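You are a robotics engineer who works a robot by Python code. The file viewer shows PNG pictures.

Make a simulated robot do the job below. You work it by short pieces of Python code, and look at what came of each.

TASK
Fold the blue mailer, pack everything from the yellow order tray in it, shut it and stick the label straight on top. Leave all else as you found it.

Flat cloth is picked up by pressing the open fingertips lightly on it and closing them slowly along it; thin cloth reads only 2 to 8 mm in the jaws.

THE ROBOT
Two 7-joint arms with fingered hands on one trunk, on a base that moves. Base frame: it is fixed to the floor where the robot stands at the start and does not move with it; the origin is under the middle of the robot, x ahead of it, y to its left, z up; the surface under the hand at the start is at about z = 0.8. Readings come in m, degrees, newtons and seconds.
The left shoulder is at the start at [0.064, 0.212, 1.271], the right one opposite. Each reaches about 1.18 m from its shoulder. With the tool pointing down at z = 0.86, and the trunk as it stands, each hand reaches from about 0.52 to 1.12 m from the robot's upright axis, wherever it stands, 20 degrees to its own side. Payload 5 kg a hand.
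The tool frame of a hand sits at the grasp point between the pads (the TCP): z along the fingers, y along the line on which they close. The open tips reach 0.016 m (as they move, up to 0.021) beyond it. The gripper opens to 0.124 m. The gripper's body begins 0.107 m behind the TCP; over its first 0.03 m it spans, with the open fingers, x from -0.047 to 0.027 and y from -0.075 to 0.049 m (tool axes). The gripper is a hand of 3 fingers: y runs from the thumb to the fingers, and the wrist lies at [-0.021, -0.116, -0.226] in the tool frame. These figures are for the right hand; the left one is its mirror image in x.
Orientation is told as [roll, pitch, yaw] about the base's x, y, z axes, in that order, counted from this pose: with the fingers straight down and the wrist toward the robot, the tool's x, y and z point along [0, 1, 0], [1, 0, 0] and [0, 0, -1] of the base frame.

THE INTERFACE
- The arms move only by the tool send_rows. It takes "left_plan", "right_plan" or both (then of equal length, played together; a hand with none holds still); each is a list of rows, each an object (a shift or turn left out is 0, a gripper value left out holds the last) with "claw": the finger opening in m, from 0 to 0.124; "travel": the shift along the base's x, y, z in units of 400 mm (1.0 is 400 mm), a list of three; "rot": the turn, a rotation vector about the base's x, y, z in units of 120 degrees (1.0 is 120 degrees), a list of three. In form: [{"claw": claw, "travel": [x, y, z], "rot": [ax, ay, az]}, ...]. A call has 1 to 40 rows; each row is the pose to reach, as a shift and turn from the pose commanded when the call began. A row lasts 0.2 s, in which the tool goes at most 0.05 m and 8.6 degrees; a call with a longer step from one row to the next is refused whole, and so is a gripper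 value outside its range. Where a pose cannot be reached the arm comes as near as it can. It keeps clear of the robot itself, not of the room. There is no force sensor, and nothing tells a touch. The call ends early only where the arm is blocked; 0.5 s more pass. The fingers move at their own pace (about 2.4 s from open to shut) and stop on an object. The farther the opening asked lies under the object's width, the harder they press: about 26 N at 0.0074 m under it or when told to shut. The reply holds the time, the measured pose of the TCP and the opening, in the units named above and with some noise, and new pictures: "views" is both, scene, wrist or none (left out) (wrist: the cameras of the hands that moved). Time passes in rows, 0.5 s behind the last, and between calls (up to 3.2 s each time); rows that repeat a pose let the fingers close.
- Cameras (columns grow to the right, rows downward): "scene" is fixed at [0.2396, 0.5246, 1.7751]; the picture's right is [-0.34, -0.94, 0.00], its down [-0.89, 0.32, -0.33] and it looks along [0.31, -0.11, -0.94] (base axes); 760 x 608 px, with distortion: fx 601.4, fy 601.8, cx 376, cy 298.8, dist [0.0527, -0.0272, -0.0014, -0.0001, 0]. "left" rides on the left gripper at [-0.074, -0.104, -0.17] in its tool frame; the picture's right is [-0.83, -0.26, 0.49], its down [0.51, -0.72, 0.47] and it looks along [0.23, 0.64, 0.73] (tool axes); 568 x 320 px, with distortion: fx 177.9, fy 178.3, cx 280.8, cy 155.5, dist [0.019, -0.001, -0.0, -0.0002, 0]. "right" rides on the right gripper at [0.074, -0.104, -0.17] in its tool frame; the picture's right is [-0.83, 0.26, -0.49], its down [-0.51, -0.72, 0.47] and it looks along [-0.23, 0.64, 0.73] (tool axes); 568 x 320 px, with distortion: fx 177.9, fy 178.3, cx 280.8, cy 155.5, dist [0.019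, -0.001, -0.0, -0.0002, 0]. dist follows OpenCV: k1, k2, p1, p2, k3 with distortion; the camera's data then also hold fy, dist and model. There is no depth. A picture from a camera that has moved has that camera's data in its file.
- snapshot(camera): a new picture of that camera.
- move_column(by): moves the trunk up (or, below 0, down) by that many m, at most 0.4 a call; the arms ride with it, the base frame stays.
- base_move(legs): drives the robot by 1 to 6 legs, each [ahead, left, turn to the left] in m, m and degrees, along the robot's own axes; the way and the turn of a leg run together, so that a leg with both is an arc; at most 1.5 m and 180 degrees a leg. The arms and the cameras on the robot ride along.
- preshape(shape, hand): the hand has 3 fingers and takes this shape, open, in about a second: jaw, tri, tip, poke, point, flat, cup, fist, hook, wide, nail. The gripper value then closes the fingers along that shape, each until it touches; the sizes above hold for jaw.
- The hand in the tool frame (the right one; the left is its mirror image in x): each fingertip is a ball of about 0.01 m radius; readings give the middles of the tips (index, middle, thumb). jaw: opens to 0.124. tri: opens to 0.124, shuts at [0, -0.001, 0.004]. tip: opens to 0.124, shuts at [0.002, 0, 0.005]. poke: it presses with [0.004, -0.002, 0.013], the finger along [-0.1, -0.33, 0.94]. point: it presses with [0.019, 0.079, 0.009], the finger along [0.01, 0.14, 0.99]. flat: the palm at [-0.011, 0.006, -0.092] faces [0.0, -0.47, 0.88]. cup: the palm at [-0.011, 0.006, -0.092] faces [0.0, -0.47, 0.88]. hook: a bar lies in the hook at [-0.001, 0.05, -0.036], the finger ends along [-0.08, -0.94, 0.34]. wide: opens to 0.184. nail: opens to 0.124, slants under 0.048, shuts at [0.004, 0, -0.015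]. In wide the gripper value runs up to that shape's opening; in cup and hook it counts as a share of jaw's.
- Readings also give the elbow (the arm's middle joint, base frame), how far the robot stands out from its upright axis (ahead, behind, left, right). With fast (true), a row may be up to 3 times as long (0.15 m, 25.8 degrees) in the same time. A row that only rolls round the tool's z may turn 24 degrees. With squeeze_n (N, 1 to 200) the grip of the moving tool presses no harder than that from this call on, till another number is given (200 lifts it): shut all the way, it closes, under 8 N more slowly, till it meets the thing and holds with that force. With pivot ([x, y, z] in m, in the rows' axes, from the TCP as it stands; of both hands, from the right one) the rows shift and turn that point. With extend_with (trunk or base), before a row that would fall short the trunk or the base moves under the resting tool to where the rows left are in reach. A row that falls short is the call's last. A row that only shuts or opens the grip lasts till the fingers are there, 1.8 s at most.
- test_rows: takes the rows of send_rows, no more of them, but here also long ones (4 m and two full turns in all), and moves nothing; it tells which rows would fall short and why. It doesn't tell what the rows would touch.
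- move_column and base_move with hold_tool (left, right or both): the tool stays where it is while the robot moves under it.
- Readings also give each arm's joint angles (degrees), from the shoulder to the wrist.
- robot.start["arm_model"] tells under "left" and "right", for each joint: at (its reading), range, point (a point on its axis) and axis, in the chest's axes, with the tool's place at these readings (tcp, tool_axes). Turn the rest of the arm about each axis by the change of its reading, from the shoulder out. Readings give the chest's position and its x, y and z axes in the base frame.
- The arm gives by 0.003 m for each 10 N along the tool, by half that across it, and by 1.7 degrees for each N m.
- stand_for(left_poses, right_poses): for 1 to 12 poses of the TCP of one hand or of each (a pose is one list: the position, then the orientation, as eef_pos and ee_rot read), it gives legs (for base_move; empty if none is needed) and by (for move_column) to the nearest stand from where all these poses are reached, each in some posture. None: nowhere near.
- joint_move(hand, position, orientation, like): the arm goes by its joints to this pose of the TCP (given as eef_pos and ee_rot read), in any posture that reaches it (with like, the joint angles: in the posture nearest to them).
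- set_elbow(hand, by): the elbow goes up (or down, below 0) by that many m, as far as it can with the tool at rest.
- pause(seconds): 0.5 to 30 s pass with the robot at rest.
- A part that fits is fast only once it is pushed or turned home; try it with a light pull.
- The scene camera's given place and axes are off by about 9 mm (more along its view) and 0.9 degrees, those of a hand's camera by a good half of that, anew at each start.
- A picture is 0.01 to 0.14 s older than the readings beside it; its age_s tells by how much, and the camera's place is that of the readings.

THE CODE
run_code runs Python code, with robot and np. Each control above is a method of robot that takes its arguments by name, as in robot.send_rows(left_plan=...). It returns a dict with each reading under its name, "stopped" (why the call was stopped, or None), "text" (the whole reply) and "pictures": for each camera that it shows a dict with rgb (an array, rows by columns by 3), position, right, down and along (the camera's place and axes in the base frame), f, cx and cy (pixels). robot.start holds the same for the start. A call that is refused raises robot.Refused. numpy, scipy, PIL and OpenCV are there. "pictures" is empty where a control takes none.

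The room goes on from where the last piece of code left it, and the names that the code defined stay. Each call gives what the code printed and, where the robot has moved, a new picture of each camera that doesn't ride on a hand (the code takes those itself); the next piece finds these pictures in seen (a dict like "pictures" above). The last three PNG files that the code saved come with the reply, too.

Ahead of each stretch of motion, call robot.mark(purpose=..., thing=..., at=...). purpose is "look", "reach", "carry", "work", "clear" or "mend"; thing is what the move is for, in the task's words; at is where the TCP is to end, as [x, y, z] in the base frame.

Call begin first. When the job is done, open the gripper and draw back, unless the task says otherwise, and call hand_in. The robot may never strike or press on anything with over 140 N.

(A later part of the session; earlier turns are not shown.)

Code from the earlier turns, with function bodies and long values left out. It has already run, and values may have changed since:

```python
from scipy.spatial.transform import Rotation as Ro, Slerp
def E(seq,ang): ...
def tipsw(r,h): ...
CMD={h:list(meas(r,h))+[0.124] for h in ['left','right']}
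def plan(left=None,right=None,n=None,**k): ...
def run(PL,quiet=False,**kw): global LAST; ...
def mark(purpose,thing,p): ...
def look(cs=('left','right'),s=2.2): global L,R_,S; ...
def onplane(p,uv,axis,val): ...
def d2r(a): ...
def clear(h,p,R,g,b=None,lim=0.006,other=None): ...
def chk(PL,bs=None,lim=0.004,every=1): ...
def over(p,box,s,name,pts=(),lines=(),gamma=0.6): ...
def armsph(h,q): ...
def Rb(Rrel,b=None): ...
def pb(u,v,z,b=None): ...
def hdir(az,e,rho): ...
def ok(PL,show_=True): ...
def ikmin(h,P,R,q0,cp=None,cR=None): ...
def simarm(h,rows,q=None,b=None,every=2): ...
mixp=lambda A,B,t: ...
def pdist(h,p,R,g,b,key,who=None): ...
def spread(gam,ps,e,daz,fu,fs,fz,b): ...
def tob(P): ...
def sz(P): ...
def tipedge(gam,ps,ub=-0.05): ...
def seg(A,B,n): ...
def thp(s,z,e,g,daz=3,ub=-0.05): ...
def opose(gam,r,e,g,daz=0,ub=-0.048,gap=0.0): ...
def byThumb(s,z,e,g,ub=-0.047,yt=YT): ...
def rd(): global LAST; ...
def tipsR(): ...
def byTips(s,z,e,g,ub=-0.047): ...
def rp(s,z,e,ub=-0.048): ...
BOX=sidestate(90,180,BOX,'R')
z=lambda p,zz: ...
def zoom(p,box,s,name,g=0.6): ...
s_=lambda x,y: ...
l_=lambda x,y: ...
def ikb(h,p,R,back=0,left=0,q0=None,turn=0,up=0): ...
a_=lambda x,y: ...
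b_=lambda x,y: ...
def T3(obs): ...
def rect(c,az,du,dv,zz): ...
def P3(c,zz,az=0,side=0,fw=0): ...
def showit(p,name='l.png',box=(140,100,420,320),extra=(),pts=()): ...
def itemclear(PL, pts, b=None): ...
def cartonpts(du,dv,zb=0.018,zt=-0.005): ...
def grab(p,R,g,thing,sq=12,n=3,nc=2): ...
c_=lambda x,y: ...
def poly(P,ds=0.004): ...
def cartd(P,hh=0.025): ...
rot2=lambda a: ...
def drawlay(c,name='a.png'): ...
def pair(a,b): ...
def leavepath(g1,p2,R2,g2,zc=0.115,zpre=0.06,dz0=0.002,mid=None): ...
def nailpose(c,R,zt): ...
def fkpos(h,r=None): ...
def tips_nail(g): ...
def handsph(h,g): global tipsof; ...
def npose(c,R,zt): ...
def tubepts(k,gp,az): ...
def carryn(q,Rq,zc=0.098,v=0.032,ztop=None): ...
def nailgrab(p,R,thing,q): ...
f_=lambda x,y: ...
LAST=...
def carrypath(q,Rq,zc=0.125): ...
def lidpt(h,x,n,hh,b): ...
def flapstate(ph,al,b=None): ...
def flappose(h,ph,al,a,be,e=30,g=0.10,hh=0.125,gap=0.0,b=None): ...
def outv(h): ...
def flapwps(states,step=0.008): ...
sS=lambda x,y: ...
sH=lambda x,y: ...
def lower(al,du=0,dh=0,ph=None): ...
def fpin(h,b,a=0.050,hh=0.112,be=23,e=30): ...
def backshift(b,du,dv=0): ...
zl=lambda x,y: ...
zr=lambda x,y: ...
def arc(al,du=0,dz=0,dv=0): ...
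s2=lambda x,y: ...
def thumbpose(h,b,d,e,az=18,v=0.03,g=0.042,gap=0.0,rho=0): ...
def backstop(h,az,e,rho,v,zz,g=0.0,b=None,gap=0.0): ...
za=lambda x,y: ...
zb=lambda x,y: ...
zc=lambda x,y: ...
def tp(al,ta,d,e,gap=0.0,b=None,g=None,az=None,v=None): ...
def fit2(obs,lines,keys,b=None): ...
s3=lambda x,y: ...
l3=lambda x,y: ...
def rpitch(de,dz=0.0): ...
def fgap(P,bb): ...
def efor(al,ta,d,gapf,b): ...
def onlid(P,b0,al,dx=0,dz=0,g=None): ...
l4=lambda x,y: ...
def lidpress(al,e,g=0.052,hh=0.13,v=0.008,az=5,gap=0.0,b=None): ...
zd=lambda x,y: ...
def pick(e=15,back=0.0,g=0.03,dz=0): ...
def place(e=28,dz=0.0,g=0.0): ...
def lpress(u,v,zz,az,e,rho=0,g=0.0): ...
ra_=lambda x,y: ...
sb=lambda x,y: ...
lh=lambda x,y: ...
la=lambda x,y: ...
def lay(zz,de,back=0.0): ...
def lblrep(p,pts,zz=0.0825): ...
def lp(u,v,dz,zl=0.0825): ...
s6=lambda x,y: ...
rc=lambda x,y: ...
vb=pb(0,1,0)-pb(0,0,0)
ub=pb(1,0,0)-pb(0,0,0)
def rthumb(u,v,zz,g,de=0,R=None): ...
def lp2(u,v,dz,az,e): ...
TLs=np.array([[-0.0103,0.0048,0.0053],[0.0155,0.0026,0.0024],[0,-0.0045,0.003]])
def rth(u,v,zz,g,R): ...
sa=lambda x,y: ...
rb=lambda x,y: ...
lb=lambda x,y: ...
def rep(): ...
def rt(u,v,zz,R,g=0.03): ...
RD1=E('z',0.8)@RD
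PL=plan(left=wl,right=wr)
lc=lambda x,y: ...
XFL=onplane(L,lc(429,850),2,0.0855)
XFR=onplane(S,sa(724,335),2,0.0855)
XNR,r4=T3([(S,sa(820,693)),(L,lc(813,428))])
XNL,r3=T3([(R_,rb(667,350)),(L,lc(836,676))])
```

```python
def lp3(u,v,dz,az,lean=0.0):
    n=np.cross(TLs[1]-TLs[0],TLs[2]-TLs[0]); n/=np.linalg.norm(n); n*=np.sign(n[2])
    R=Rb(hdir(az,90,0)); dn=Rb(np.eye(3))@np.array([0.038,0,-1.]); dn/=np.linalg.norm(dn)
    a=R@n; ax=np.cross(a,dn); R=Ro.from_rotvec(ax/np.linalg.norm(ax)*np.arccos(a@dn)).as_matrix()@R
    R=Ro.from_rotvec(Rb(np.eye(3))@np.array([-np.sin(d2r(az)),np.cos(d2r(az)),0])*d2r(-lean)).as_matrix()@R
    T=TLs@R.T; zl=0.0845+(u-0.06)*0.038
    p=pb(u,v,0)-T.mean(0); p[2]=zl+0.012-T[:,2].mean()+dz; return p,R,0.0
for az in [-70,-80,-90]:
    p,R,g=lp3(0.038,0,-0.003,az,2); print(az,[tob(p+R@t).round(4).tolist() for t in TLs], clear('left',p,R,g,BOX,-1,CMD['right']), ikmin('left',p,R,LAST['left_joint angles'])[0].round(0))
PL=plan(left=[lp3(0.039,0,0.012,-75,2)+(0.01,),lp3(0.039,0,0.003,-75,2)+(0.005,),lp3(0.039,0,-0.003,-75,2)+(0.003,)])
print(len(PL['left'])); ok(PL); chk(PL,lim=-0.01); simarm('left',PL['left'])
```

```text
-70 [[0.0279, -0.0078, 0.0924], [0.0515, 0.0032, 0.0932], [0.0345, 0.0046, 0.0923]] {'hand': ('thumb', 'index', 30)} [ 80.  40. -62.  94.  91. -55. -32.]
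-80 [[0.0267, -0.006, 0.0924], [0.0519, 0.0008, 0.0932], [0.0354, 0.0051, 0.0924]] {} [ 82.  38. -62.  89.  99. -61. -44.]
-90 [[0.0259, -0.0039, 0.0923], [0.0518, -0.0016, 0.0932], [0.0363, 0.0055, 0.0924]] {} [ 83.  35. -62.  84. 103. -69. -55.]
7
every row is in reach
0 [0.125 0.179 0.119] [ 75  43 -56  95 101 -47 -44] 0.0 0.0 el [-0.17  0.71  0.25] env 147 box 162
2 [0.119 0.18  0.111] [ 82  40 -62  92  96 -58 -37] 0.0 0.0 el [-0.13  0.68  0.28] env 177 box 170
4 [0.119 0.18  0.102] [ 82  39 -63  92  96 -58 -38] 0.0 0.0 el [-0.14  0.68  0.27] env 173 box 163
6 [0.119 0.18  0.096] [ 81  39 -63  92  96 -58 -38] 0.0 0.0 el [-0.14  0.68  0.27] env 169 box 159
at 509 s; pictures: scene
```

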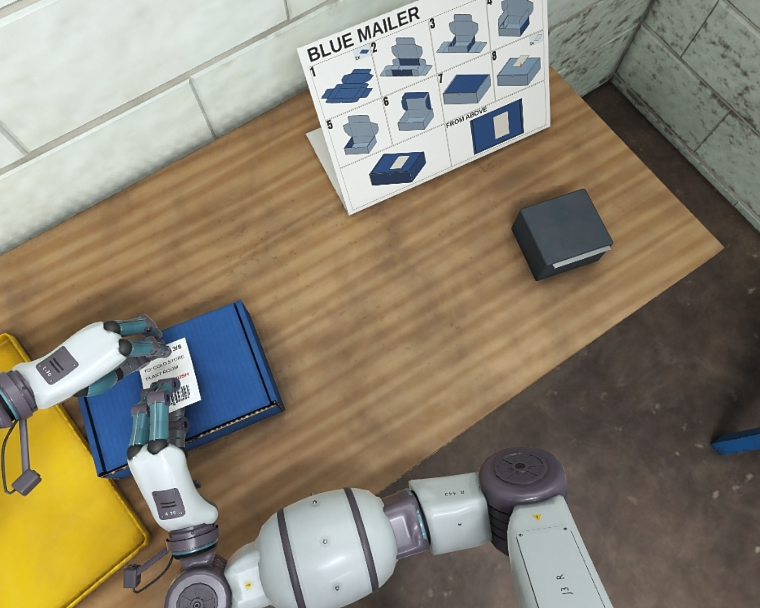

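```python
PL=plan(left=[lp3(0.038,0,0.012,-75,2)+(0.01,),lp3(0.038,0,0.003,-75,2)+(0.005,),lp3(0.038,0,-0.0035,-75,2)+(0.003,)],right=[rt(-0.0405,-0.0003,0.099,RD1)+(0.006,)])
mark('work','label',PL['left'][-1][0])
run(PL)
look(())
over(S,(60,280,300,490),5.8,'a.png',gamma=0.8)
over(R_,(130,120,380,320),5.2,'b.png',gamma=0.7)
over(L,(180,60,480,320),4.6,'c.png',gamma=0.7)
print([tob(t).round(4).tolist() for t in tipsw(LAST,'left')])
```

```text
["left joints allow a turn about the tool's z of: [150.0, -190.0]", "right joints allow a turn about the tool's z of: [140.0, -290.0]"]
t 510.7 stopped None
left pos [0.1169 0.1821 0.0985] err mm [-1.3  1.9  2.9] rot err [ 0.1 -0.  -0.3] w 0.0 q [81.8, 39.6, -63.2, 92.0, 96.0, -57.6, -38.5] elbow [-0.14  0.68  0.28]
   tips [[0.1075, 0.175, 0.0955], [0.1318, 0.1809, 0.095], [0.1162, 0.1844, 0.0958]]
right pos [0.0496 0.1933 0.1262] err mm [-0.3 -0.3 -1. ] rot err [-0.6 -0.1  0.1] w 0.0308 q [59.9, 21.0, -80.2, 110.9, -64.9, -94.3, 77.2] elbow [-0.34 -0.14  0.1 ]
   tips [[0.0668, 0.1969, 0.1461], [0.058, 0.1754, 0.1484], [0.0411, 0.1937, 0.1011]]
[[0.0266, -0.006, 0.0955], [0.0493, 0.0045, 0.095], [0.0334, 0.0049, 0.0958]]
at 511 s; pictures: scene, a.png, b.png, c.png
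```

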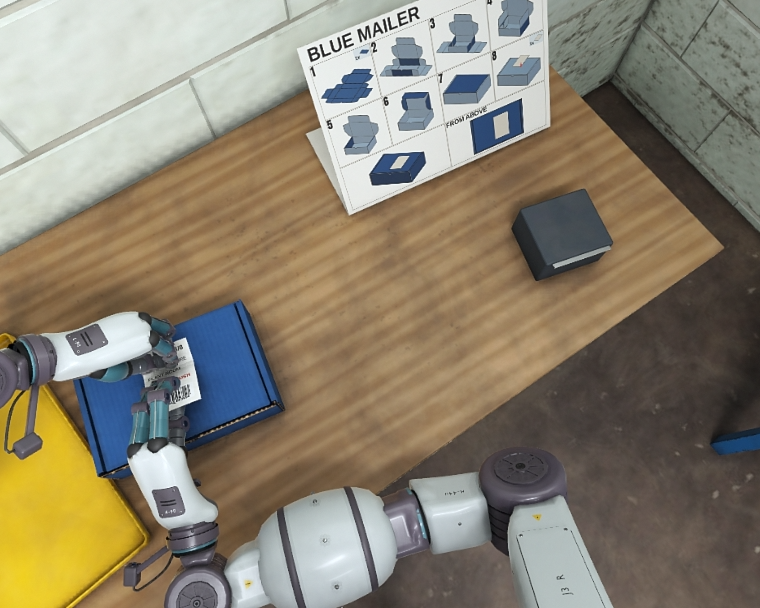

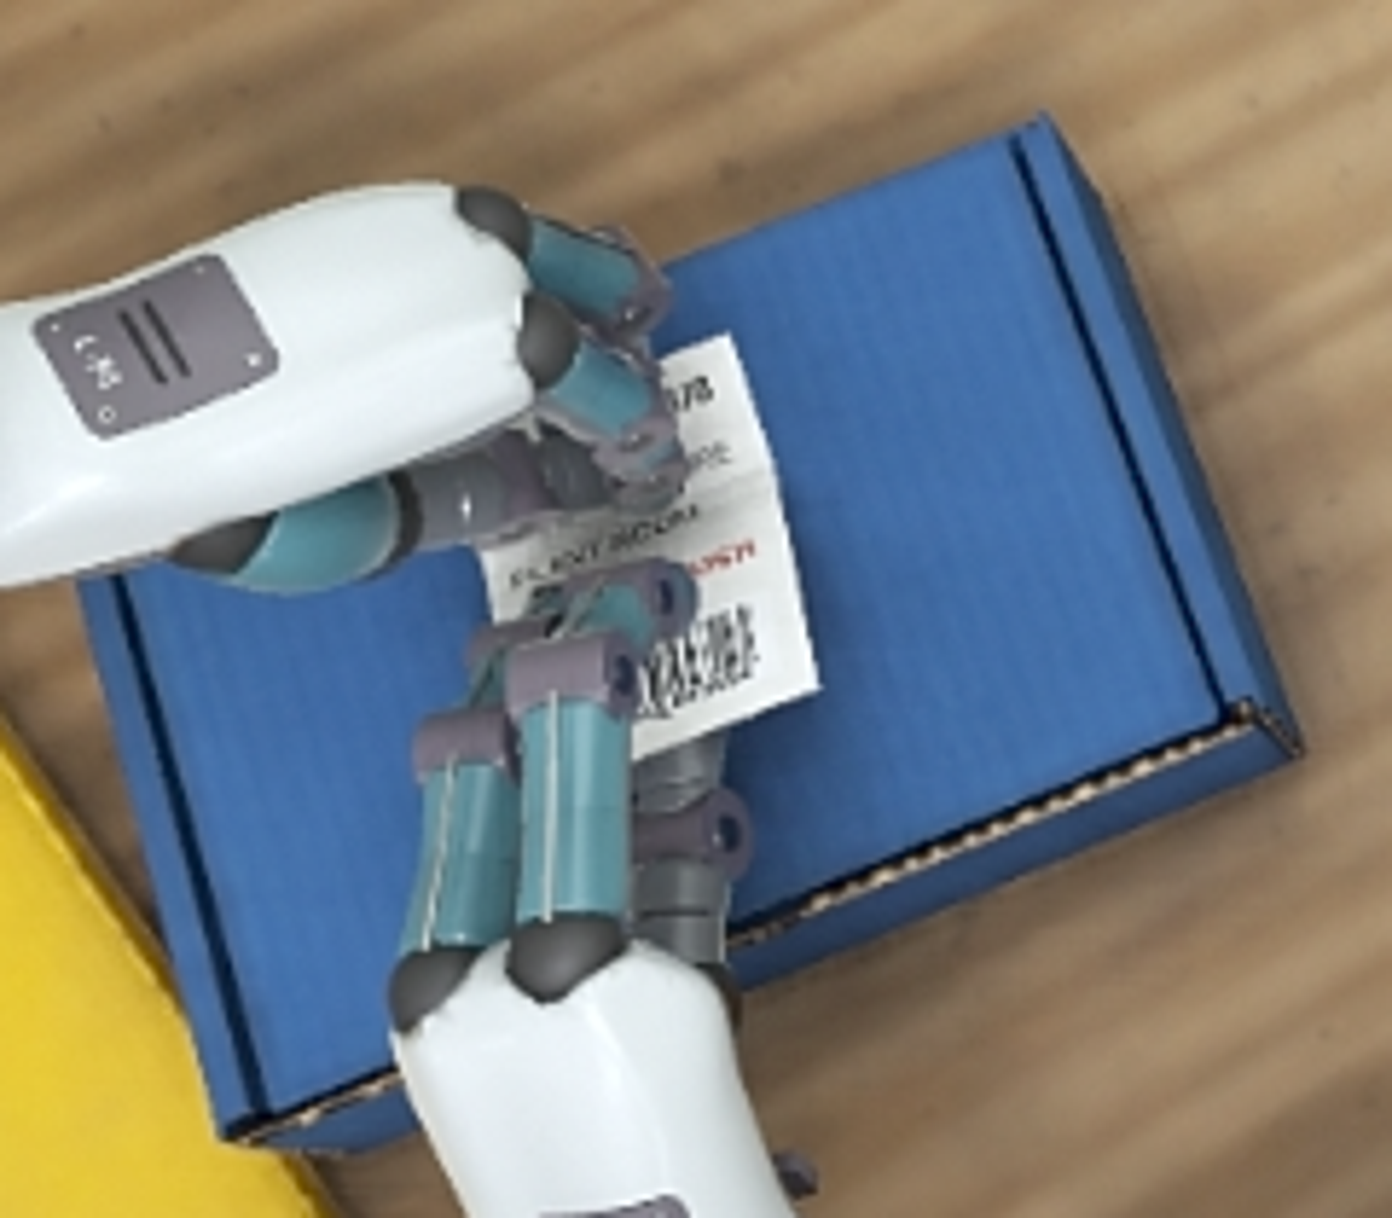

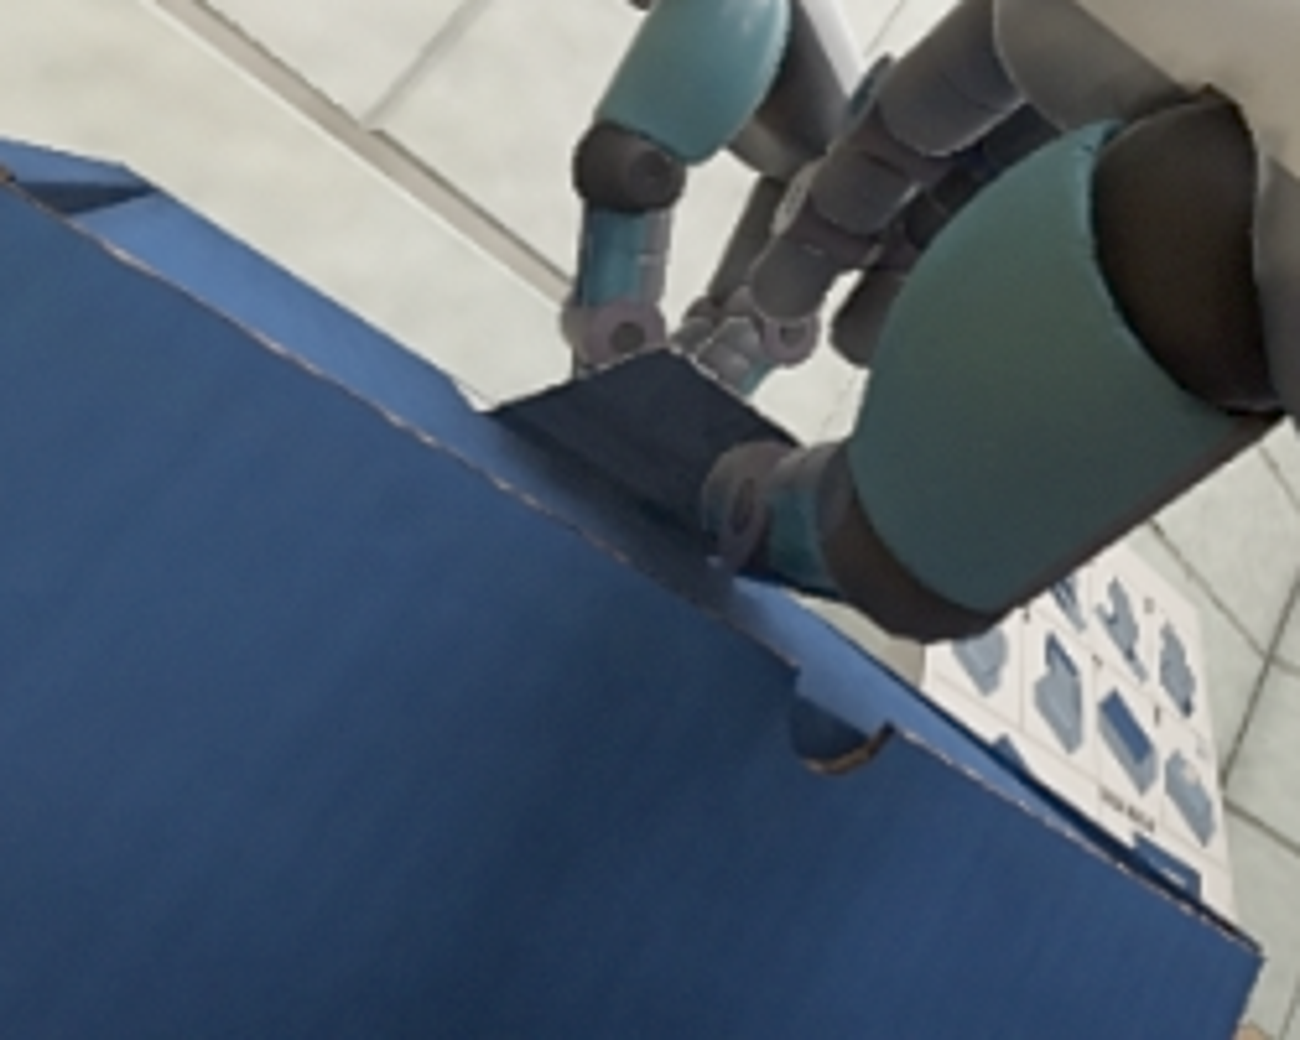

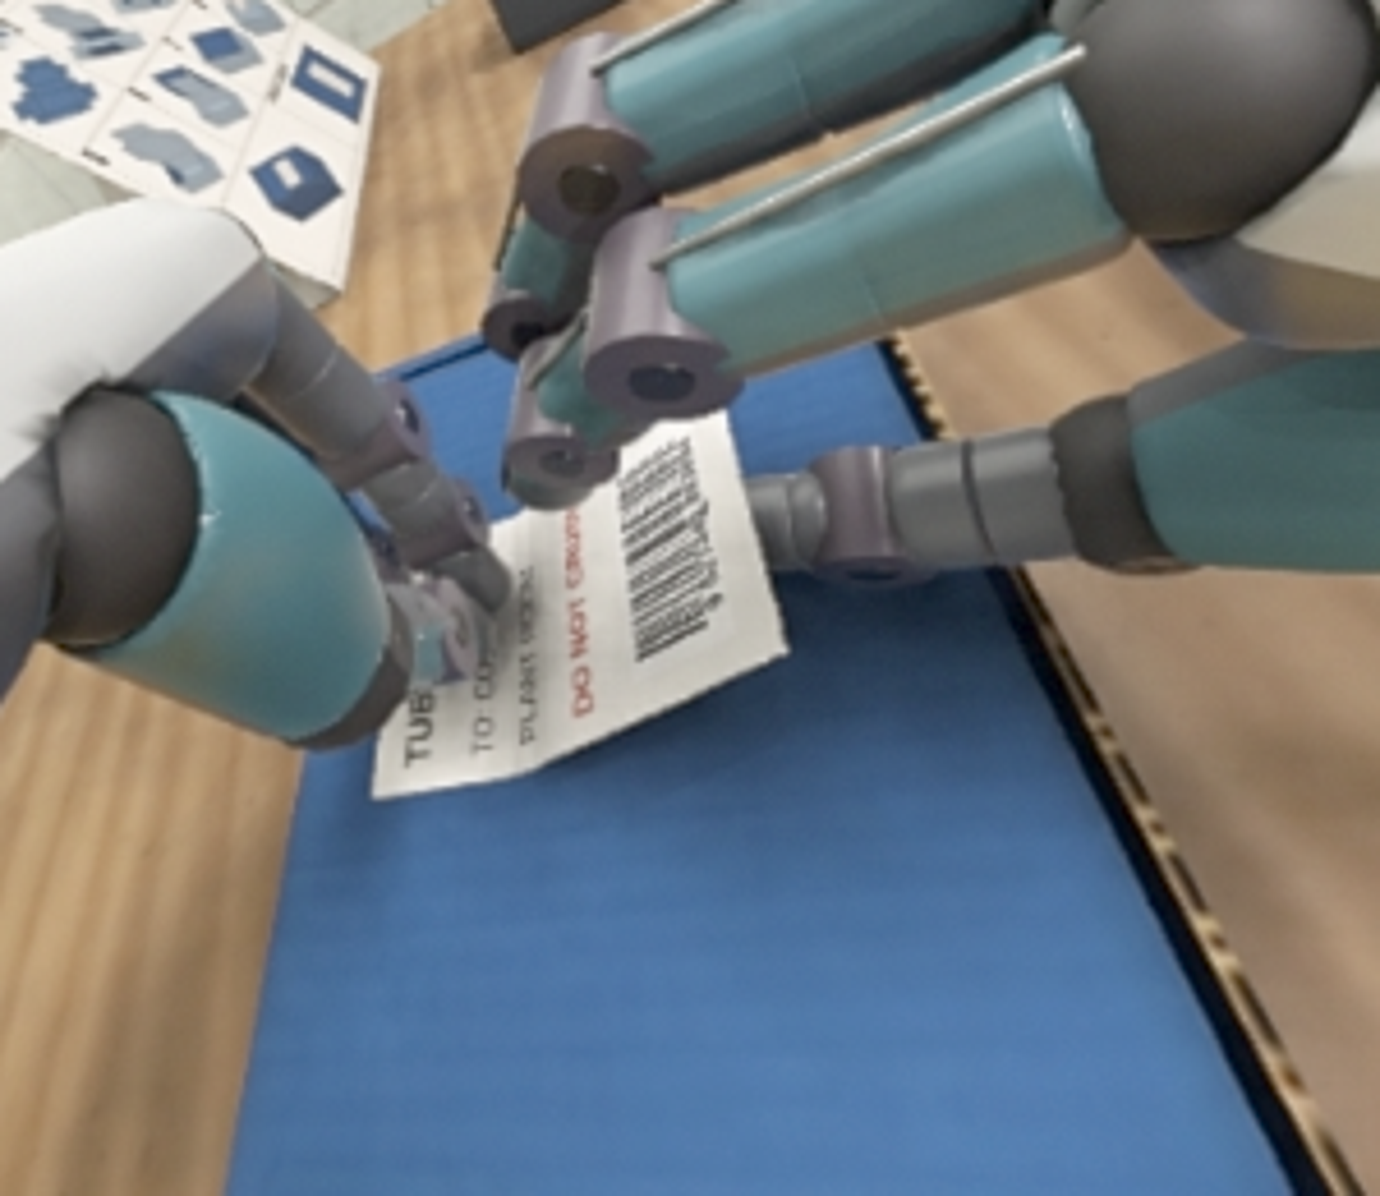

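```python
def RP(de): return Ro.from_rotvec(vb*d2r(de)).as_matrix()@RD1
print(vb,ub)
print(np.round(E('z',-BOX['yaw'])@RP(76),3))
print(robot.start['arm_model']['right'][5] if isinstance(robot.start['arm_model']['right'],list) else {k:(v if k!='joints' else [j['range'] for j in v]) for k,v in robot.start['arm_model']['right'].items()})
q=LAST['right_joint angles']
for de in [0,15,30,45,60,70,76,82]:
    p,R,g=rt(-0.042,0,0.100,RP(de)); q,e,er,el=ikmin('right',p,R,q); A,ra=armsph('right',q)
    print(de,q.round(0),round(e,4),round(er,1),el.round(2),[tob(p+R@t).round(4).tolist() for t in np.array(LAST['right_fingertips'])],clear('right',p,R,g,BOX,0.006))
```

```text
[0.18192405 0.98331259 0.        ] [ 0.98331259 -0.18192405  0.        ]
[[-0.049  0.983 -0.178]
 [ 0.966  0.002 -0.257]
 [-0.252 -0.185 -0.95 ]]
{'at': [59.53, 6.33, -31.21, 115.87, 4.76, -110.92, 33.21], 'range': [[-66.0, 170.0], [-23.0, 147.0], [-147.0, 147.0], [2.0, 144.0], [-164.0, 164.0], [-115.0, 115.0], [-172.0, 172.0]], 'point': [[0.02, -0.128, 0.0], [0.02, -0.2117, 0.0], [0.1429, -0.2276, -0.0723], [0.4471, -0.246, -0.2157], [0.491, -0.1692, -0.0998], [0.5092, -0.0156, 0.1576], [0.5575, -0.0156, 0.1313]], 'axis': [[0.0, -1.0, 0.0], [-0.5071, 0.0, -0.8619], [0.8566, -0.1103, -0.504], [0.1815, -0.85, 0.4945], [0.0608, 0.5116, 0.8571], [0.2624, -0.8367, 0.4808], [0.8778, 0.0, -0.479]], 'slides': [False, False, False, False, False, False, False], 'tcp': [0.7078, 0.0058, 0.0], 'tool_axes': [[0.0, 1.0, 0.0001], [0.9108, 0.0, 0.4128], [0.4128, 0.0001, -0.9108]]}
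0 [ 60.  21. -80. 111. -65. -95.  77.] 0.0 0.0 [-0.34 -0.14  0.1 ] [[-0.0187, 0.008, 0.1481], [-0.0232, -0.0149, 0.1502], [-0.0435, 0.0003, 0.1031]] {'F': ('thumb', 6), 'lid': ('thumb', 6)}
15 [ 61.  20. -74. 116. -48. -96.  68.] 0.0 0.0 [-0.33 -0.13  0.1 ] [[-0.0071, 0.0081, 0.1404], [-0.0109, -0.0147, 0.1437], [-0.0427, 0.0003, 0.1034]] {}
30 [ 62.  18. -68. 117. -31. -99.  59.] 0.0 0.0 [-0.31 -0.12  0.11] [[0.0022, 0.0083, 0.1299], [-0.0006, -0.0146, 0.1342], [-0.0418, 0.0003, 0.1034]] {}
45 [  63.   15.  -61.  115.  -16. -104.   52.] 0.0 0.0 [-0.3  -0.1   0.11] [[0.0084, 0.0083, 0.1175], [0.0068, -0.0145, 0.1224], [-0.0409, 0.0003, 0.1033]] {}
60 [  65.   11.  -54.  110.   -3. -110.   46.] 0.0 0.0 [-0.28 -0.08  0.12] [[0.0112, 0.0084, 0.1038], [0.011, -0.0144, 0.109], [-0.0401, 0.0003, 0.1029]] {}
70 [  66.    9.  -50.  105.    4. -113.   42.] 0.0 0.0 [-0.26 -0.06  0.13] [[0.0111, 0.0084, 0.0945], [0.0117, -0.0144, 0.0997], [-0.0396, 0.0003, 0.1025]] {'lid': ('index', 3)}
76 [  73.   12.  -55.  102.   18. -114.   49.] 0.0 0.0 [-0.23 -0.09  0.17] [[0.0102, 0.0084, 0.0889], [0.0114, -0.0144, 0.0941], [-0.0394, 0.0003, 0.1022]] {'lid': ('index', -3)}
82 [  77.   13.  -58.   98.   27. -114.   51.] 0.0 0.0 [-0.22 -0.1   0.19] [[0.0088, 0.0084, 0.0835], [0.0105, -0.0144, 0.0886], [-0.0392, 0.0003, 0.1019]] {'lid': ('index', -8)}
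at 511 s; pictures: none, as the robot has not moved
```

```python
def join(*Ps):
    hs=set().union(*[set(P) for P in Ps]); cur={h:tuple(CMD[h]) for h in hs}; out={h:[] for h in hs}
    for P in Ps:
        n=len(next(iter(P.values())))
        for h in hs:
            rows=P[h] if h in P else [cur[h]]*n; out[h]+=list(rows); cur[h]=rows[-1]
    return out
Lw=lp2(0.05,0.095,0.05,-72,62)
Pl=plan(left=[lp3(0.038,0,-0.0055,-75,2)+(0.002,),lp3(0.038,0.0,0.008,-75,2)+(0.008,),lp3(0.042,0.035,0.035,-75,10)+(0.02,),Lw+(0.025,)])['left']
Pr=plan(right=[rt(-0.0415,0,0.0985,RP(20))+(0.01,),rt(-0.042,0,0.098,RP(40))+(0.01,),rt(-0.042,0,0.098,RP(55))+(0.01,)],wmax=6)['right']
print(len(Pl),len(Pr))
k=4; Pr=[tuple(CMD['right'])]*k+Pr; Pl=Pl+[Pl[-1]]*(len(Pr)-len(Pl))
PL={'left':Pl,'right':Pr}
ok(PL); chk(PL,lim=0.004); simarm('right',PL['right']); simarm('left',PL['left'],every=4)
PLx={'right':Pr+[rt(-0.042,0,0.098,RP(d)) for d in (60,65,70,72)]}; ok(PLx)
print(clear('right',*rt(-0.042,0,0.098,RP(72)),BOX,0.004,Lw))
```

```text
8 10
every row is in reach
0 {'left': {'lid': ('thumb', -4)}}
1 {'left': {'lid': ('thumb', 3)}}
4 {'left': {'hand': ('index', 'index', 29)}, 'right': {'hand': ('index', 'index', 29)}}
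0 [0.05  0.194 0.127] [ 60  21 -80 111 -65 -95  77] 0.0 0.0 el [-0.34 -0.14  0.1 ] env 35 box 143
2 [0.05  0.194 0.127] [ 60  21 -80 111 -65 -95  77] 0.0 0.0 el [-0.34 -0.14  0.1 ] env 35 box 143
4 [0.052 0.193 0.126] [ 60  21 -78 113 -59 -95  74] 0.0 0.0 el [-0.34 -0.14  0.1 ] env 49 box 144
6 [0.057 0.193 0.123] [ 61  20 -74 116 -47 -96  67] 0.0 0.0 el [-0.33 -0.13  0.1 ] env 78 box 142
8 [0.061 0.192 0.12 ] [ 61  18 -69 117 -34 -98  61] 0.0 0.0 el [-0.32 -0.12  0.11] env 87 box 139
10 [0.064 0.191 0.116] [  62   16  -64  116  -23 -101   55] 0.0 0.0 el [-0.31 -0.11  0.11] env 81 box 135
12 [0.067 0.191 0.111] [  63   14  -59  114  -12 -105   50] 0.0 0.0 el [-0.29 -0.09  0.11] env 77 box 130
13 [0.068 0.191 0.108] [  64   13  -56  112   -7 -107   48] 0.0 0.0 el [-0.28 -0.09  0.12] env 76 box 127
0 [0.118 0.18  0.094] [ 82  39 -63  92  96 -57 -39] 0.0 0.0 el [-0.14  0.68  0.27] env 168 box 159
4 [0.128 0.21  0.131] [ 79  43 -58  92 104 -57 -45] 0.0 0.0 el [-0.15  0.71  0.27] env 171 box 192
8 [0.148 0.272 0.151] [ 71  49 -49  94 113 -51 -57] 0.0 0.0 el [-0.2   0.75  0.26] env 160 box 232
12 [0.148 0.272 0.151] [ 71  49 -49  94 113 -51 -57] 0.0 0.0 el [-0.2   0.75  0.26] env 160 box 232
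13 [0.148 0.272 0.151] [ 71  49 -49  94 113 -51 -57] 0.0 0.0 el [-0.2   0.75  0.26] env 160 box 232
every row is in reach
{'lid': ('index', -1), 'hand': ('palm', 'index', 27)}
at 511 s; pictures: scene
```

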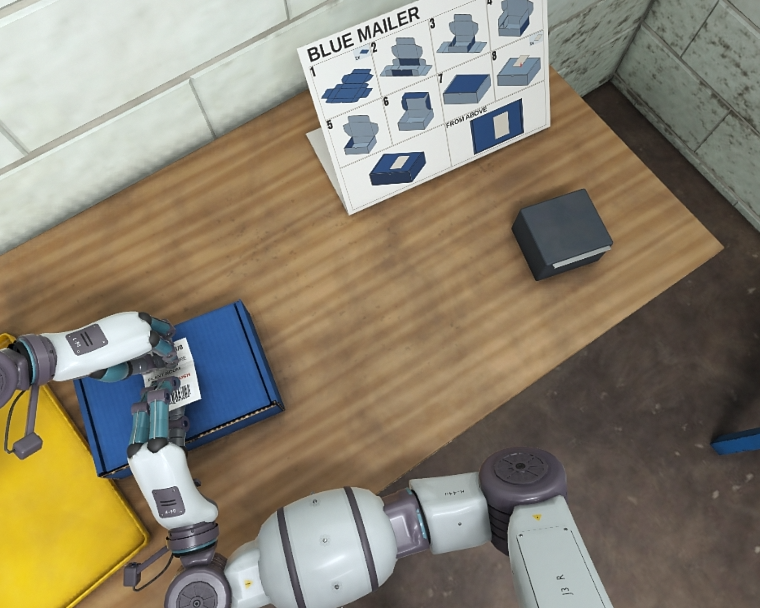

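```python
P1={h:PL[h][:10] for h in PL}
mark('mend','label',P1['right'][-1][0])
run(P1)
look(())
over(S,(60,280,300,490),5.8,'a.png',gamma=0.8)
over(R_,(130,120,380,320),5.2,'b.png',gamma=0.7)
over(L,(240,60,480,260),5.6,'c.png',gamma=0.7)
print([tob(t).round(4).tolist() for t in tipsw(LAST,'right')])
```

```text
["left joints allow a turn about the tool's z of: [140.0, -30.0]", "right joints allow a turn about the tool's z of: [90.0, -290.0]"]
t 513.3 stopped None
left pos [0.1481 0.2734 0.1502] err mm [-0.   1.6 -0.7] rot err [-0.2 -0.3  0.2] w 0.0 q [71.3, 49.7, -49.2, 93.9, 113.9, -50.2, -57.2] elbow [-0.2   0.76  0.26]
   tips [[0.1395, 0.2649, 0.1488], [0.1633, 0.2726, 0.1484], [0.1476, 0.2747, 0.1469]]
right pos [0.0622 0.1913 0.1175] err mm [-0.2 -0.3 -0.2] rot err [-0.5 -0.1  0.3] w 0.0275 q [61.7, 17.4, -66.4, 116.8, -28.8, -99.4, 57.4] elbow [-0.31 -0.12  0.11]
   tips [[0.0875, 0.1934, 0.1253], [0.0806, 0.1715, 0.1299], [0.0427, 0.1938, 0.1003]]
[[0.0034, 0.0081, 0.1253], [0.001, -0.0147, 0.1299], [-0.0406, -0.0003, 0.1003]]
at 513 s; pictures: scene, a.png, b.png, c.png
```

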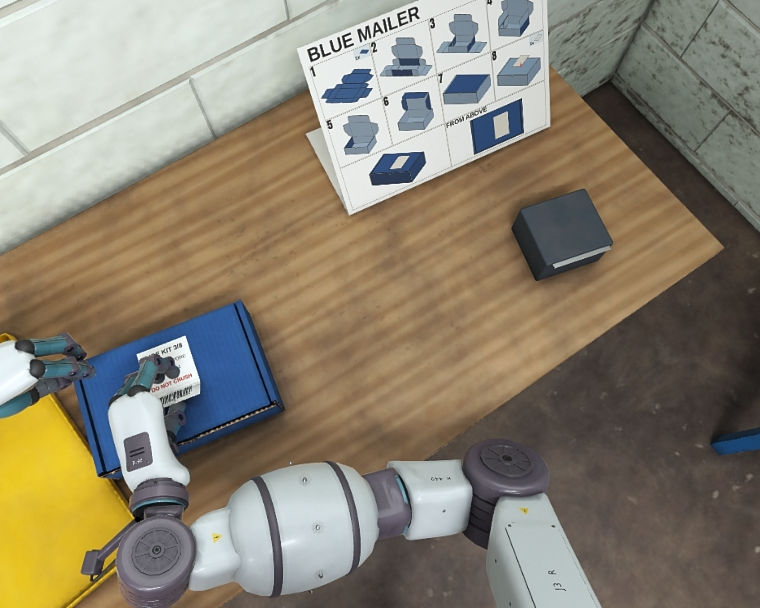

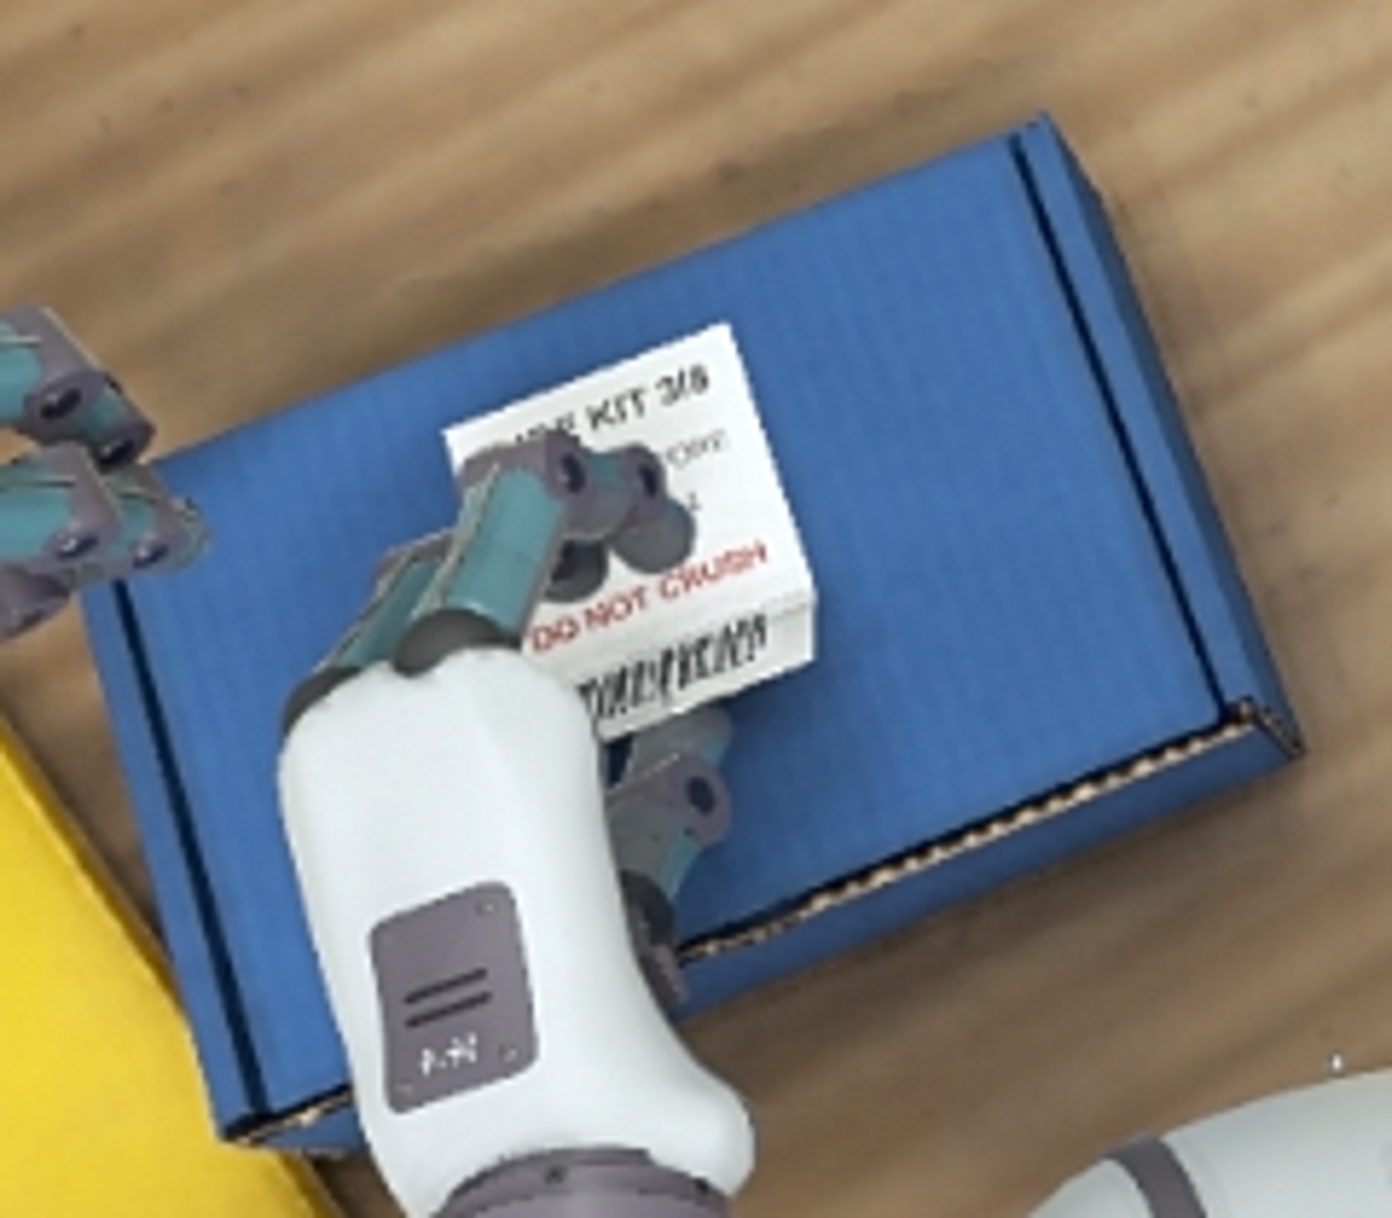

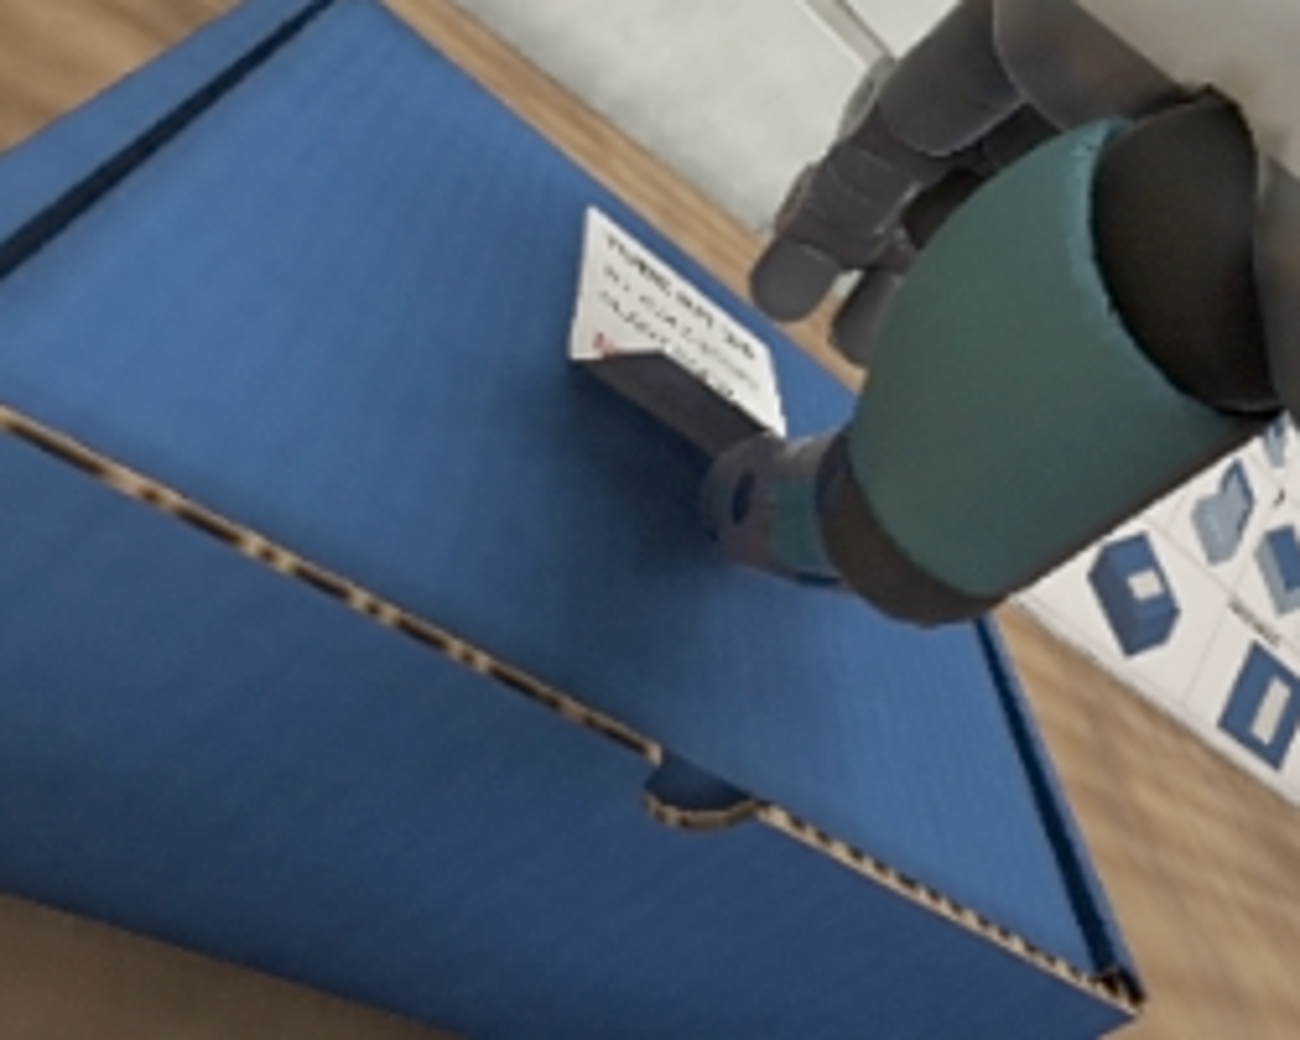

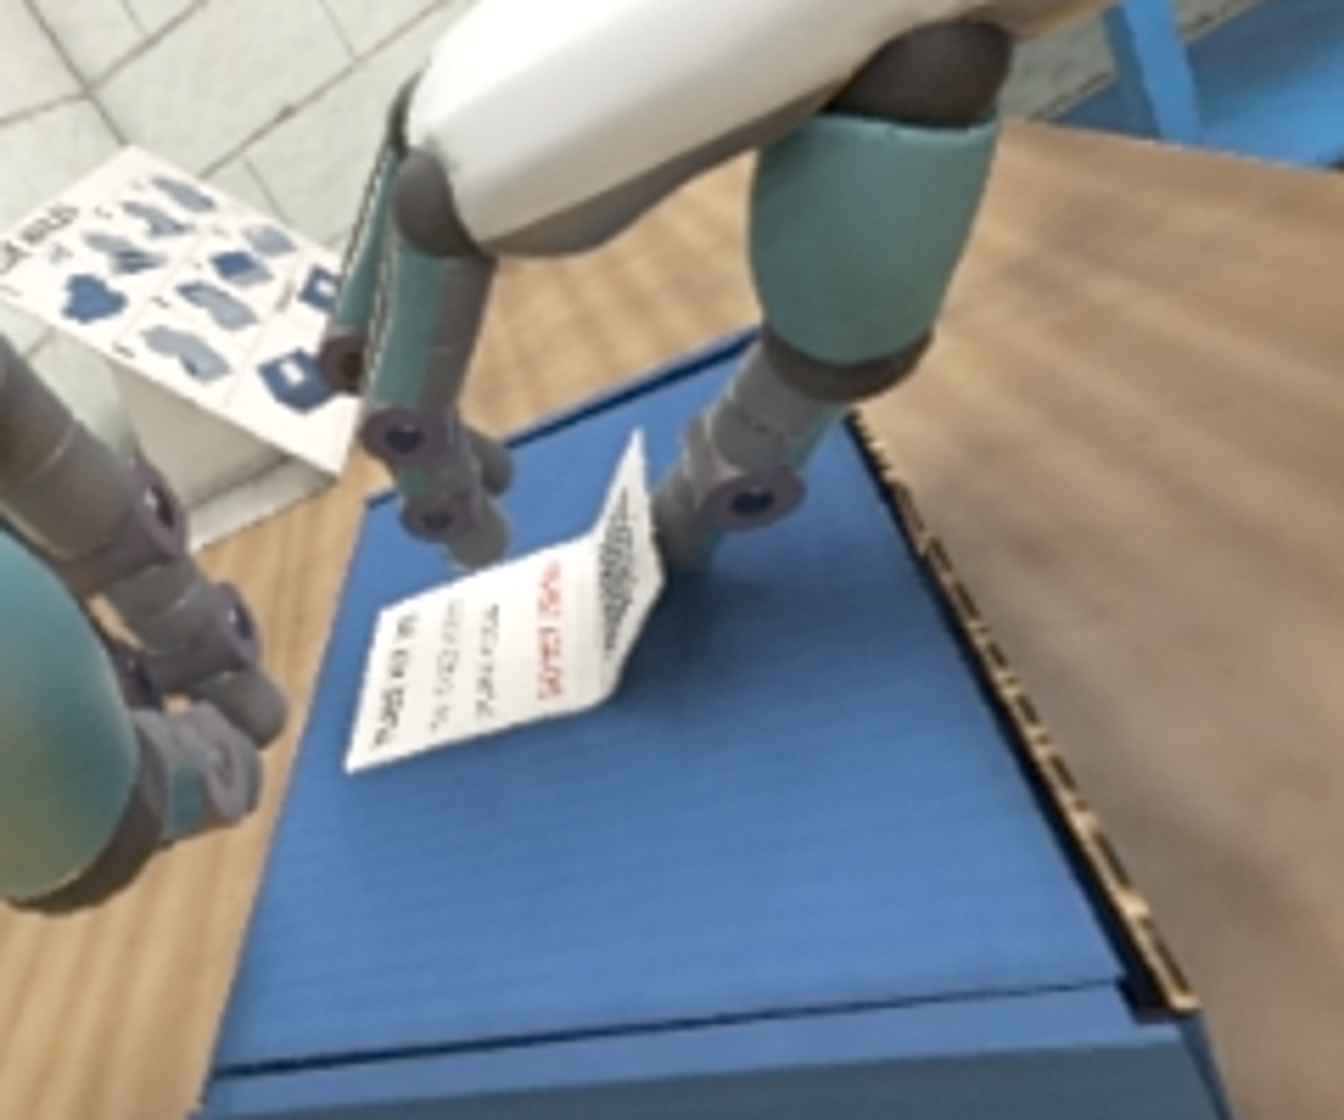

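```python
ld=lambda x,y:(240+x/5.6-.5,60+y/5.6-.5)
XFL,r1=T3([(S,sa(444,432)),(R_,rb(590,205)),(L,ld(348,772))])
XFR,r2=T3([(S,sa(727,322)),(R_,rb(766,345)),(L,ld(381,611))])
XNL,r3=T3([(R_,rb(667,350)),(L,ld(665,580))])
XNR,r4=T3([(S,sa(813,658)),(L,ld(638,428))])
XHL,r5=T3([(R_,rb(570,358)),(L,ld(608,700))])
XHR,r6=T3([(S,sa(812,588)),(L,ld(596,535))])
for n_,X,r in [('FL',XFL,r1),('FR',XFR,r2),('HL',XHL,r5),('HR',XHR,r6),('NL',XNL,r3),('NR',XNR,r4)]: print(n_,tob(X).round(4),np.round(r,1).tolist())
rep()
print(np.linalg.norm(XHL-XNL),np.linalg.norm(XHR-XNR),np.linalg.norm(XHL-XFL),np.linalg.norm(XHR-XFR))
over(L,(290,125,370,205),14,'c.png',gamma=0.9)
over(R_,(225,150,305,230),14,'b.png',gamma=0.7)
```

```text
FL [0.0646 0.0387 0.0841] [[-0.5, -0.5], [-0.6, 0.2], [0.4, -0.6]]
FR [ 0.0651 -0.0371  0.0847] [[-0.8, -0.6], [-0.1, 0.5], [0.3, -0.2]]
HL [-0.0116  0.0395  0.0842] [[-0.8, 0.2], [-0.4, -0.6]]
HR [-0.012  -0.037   0.0827] [[-0.2, -0.4], [0.4, -0.0]]
NL [-0.0375  0.0383  0.1122] [[-1.1, 0.3], [-0.4, -0.7]]
NR [-0.0375 -0.0374  0.1112] [[-0.2, -0.5], [0.5, -0.1]]
far len 0.0758 yaw 0.3 roll -0.5
near len 0.0758 yaw -0.0 roll 0.8
left len 0.1059 az 0.2 droop 15.4
right len 0.1059 az 0.2 droop 14.5
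0.038138825362090005 0.03824277709581249 0.07623424427381699 0.07704083332882634
at 513 s; pictures: c.png, b.png
```

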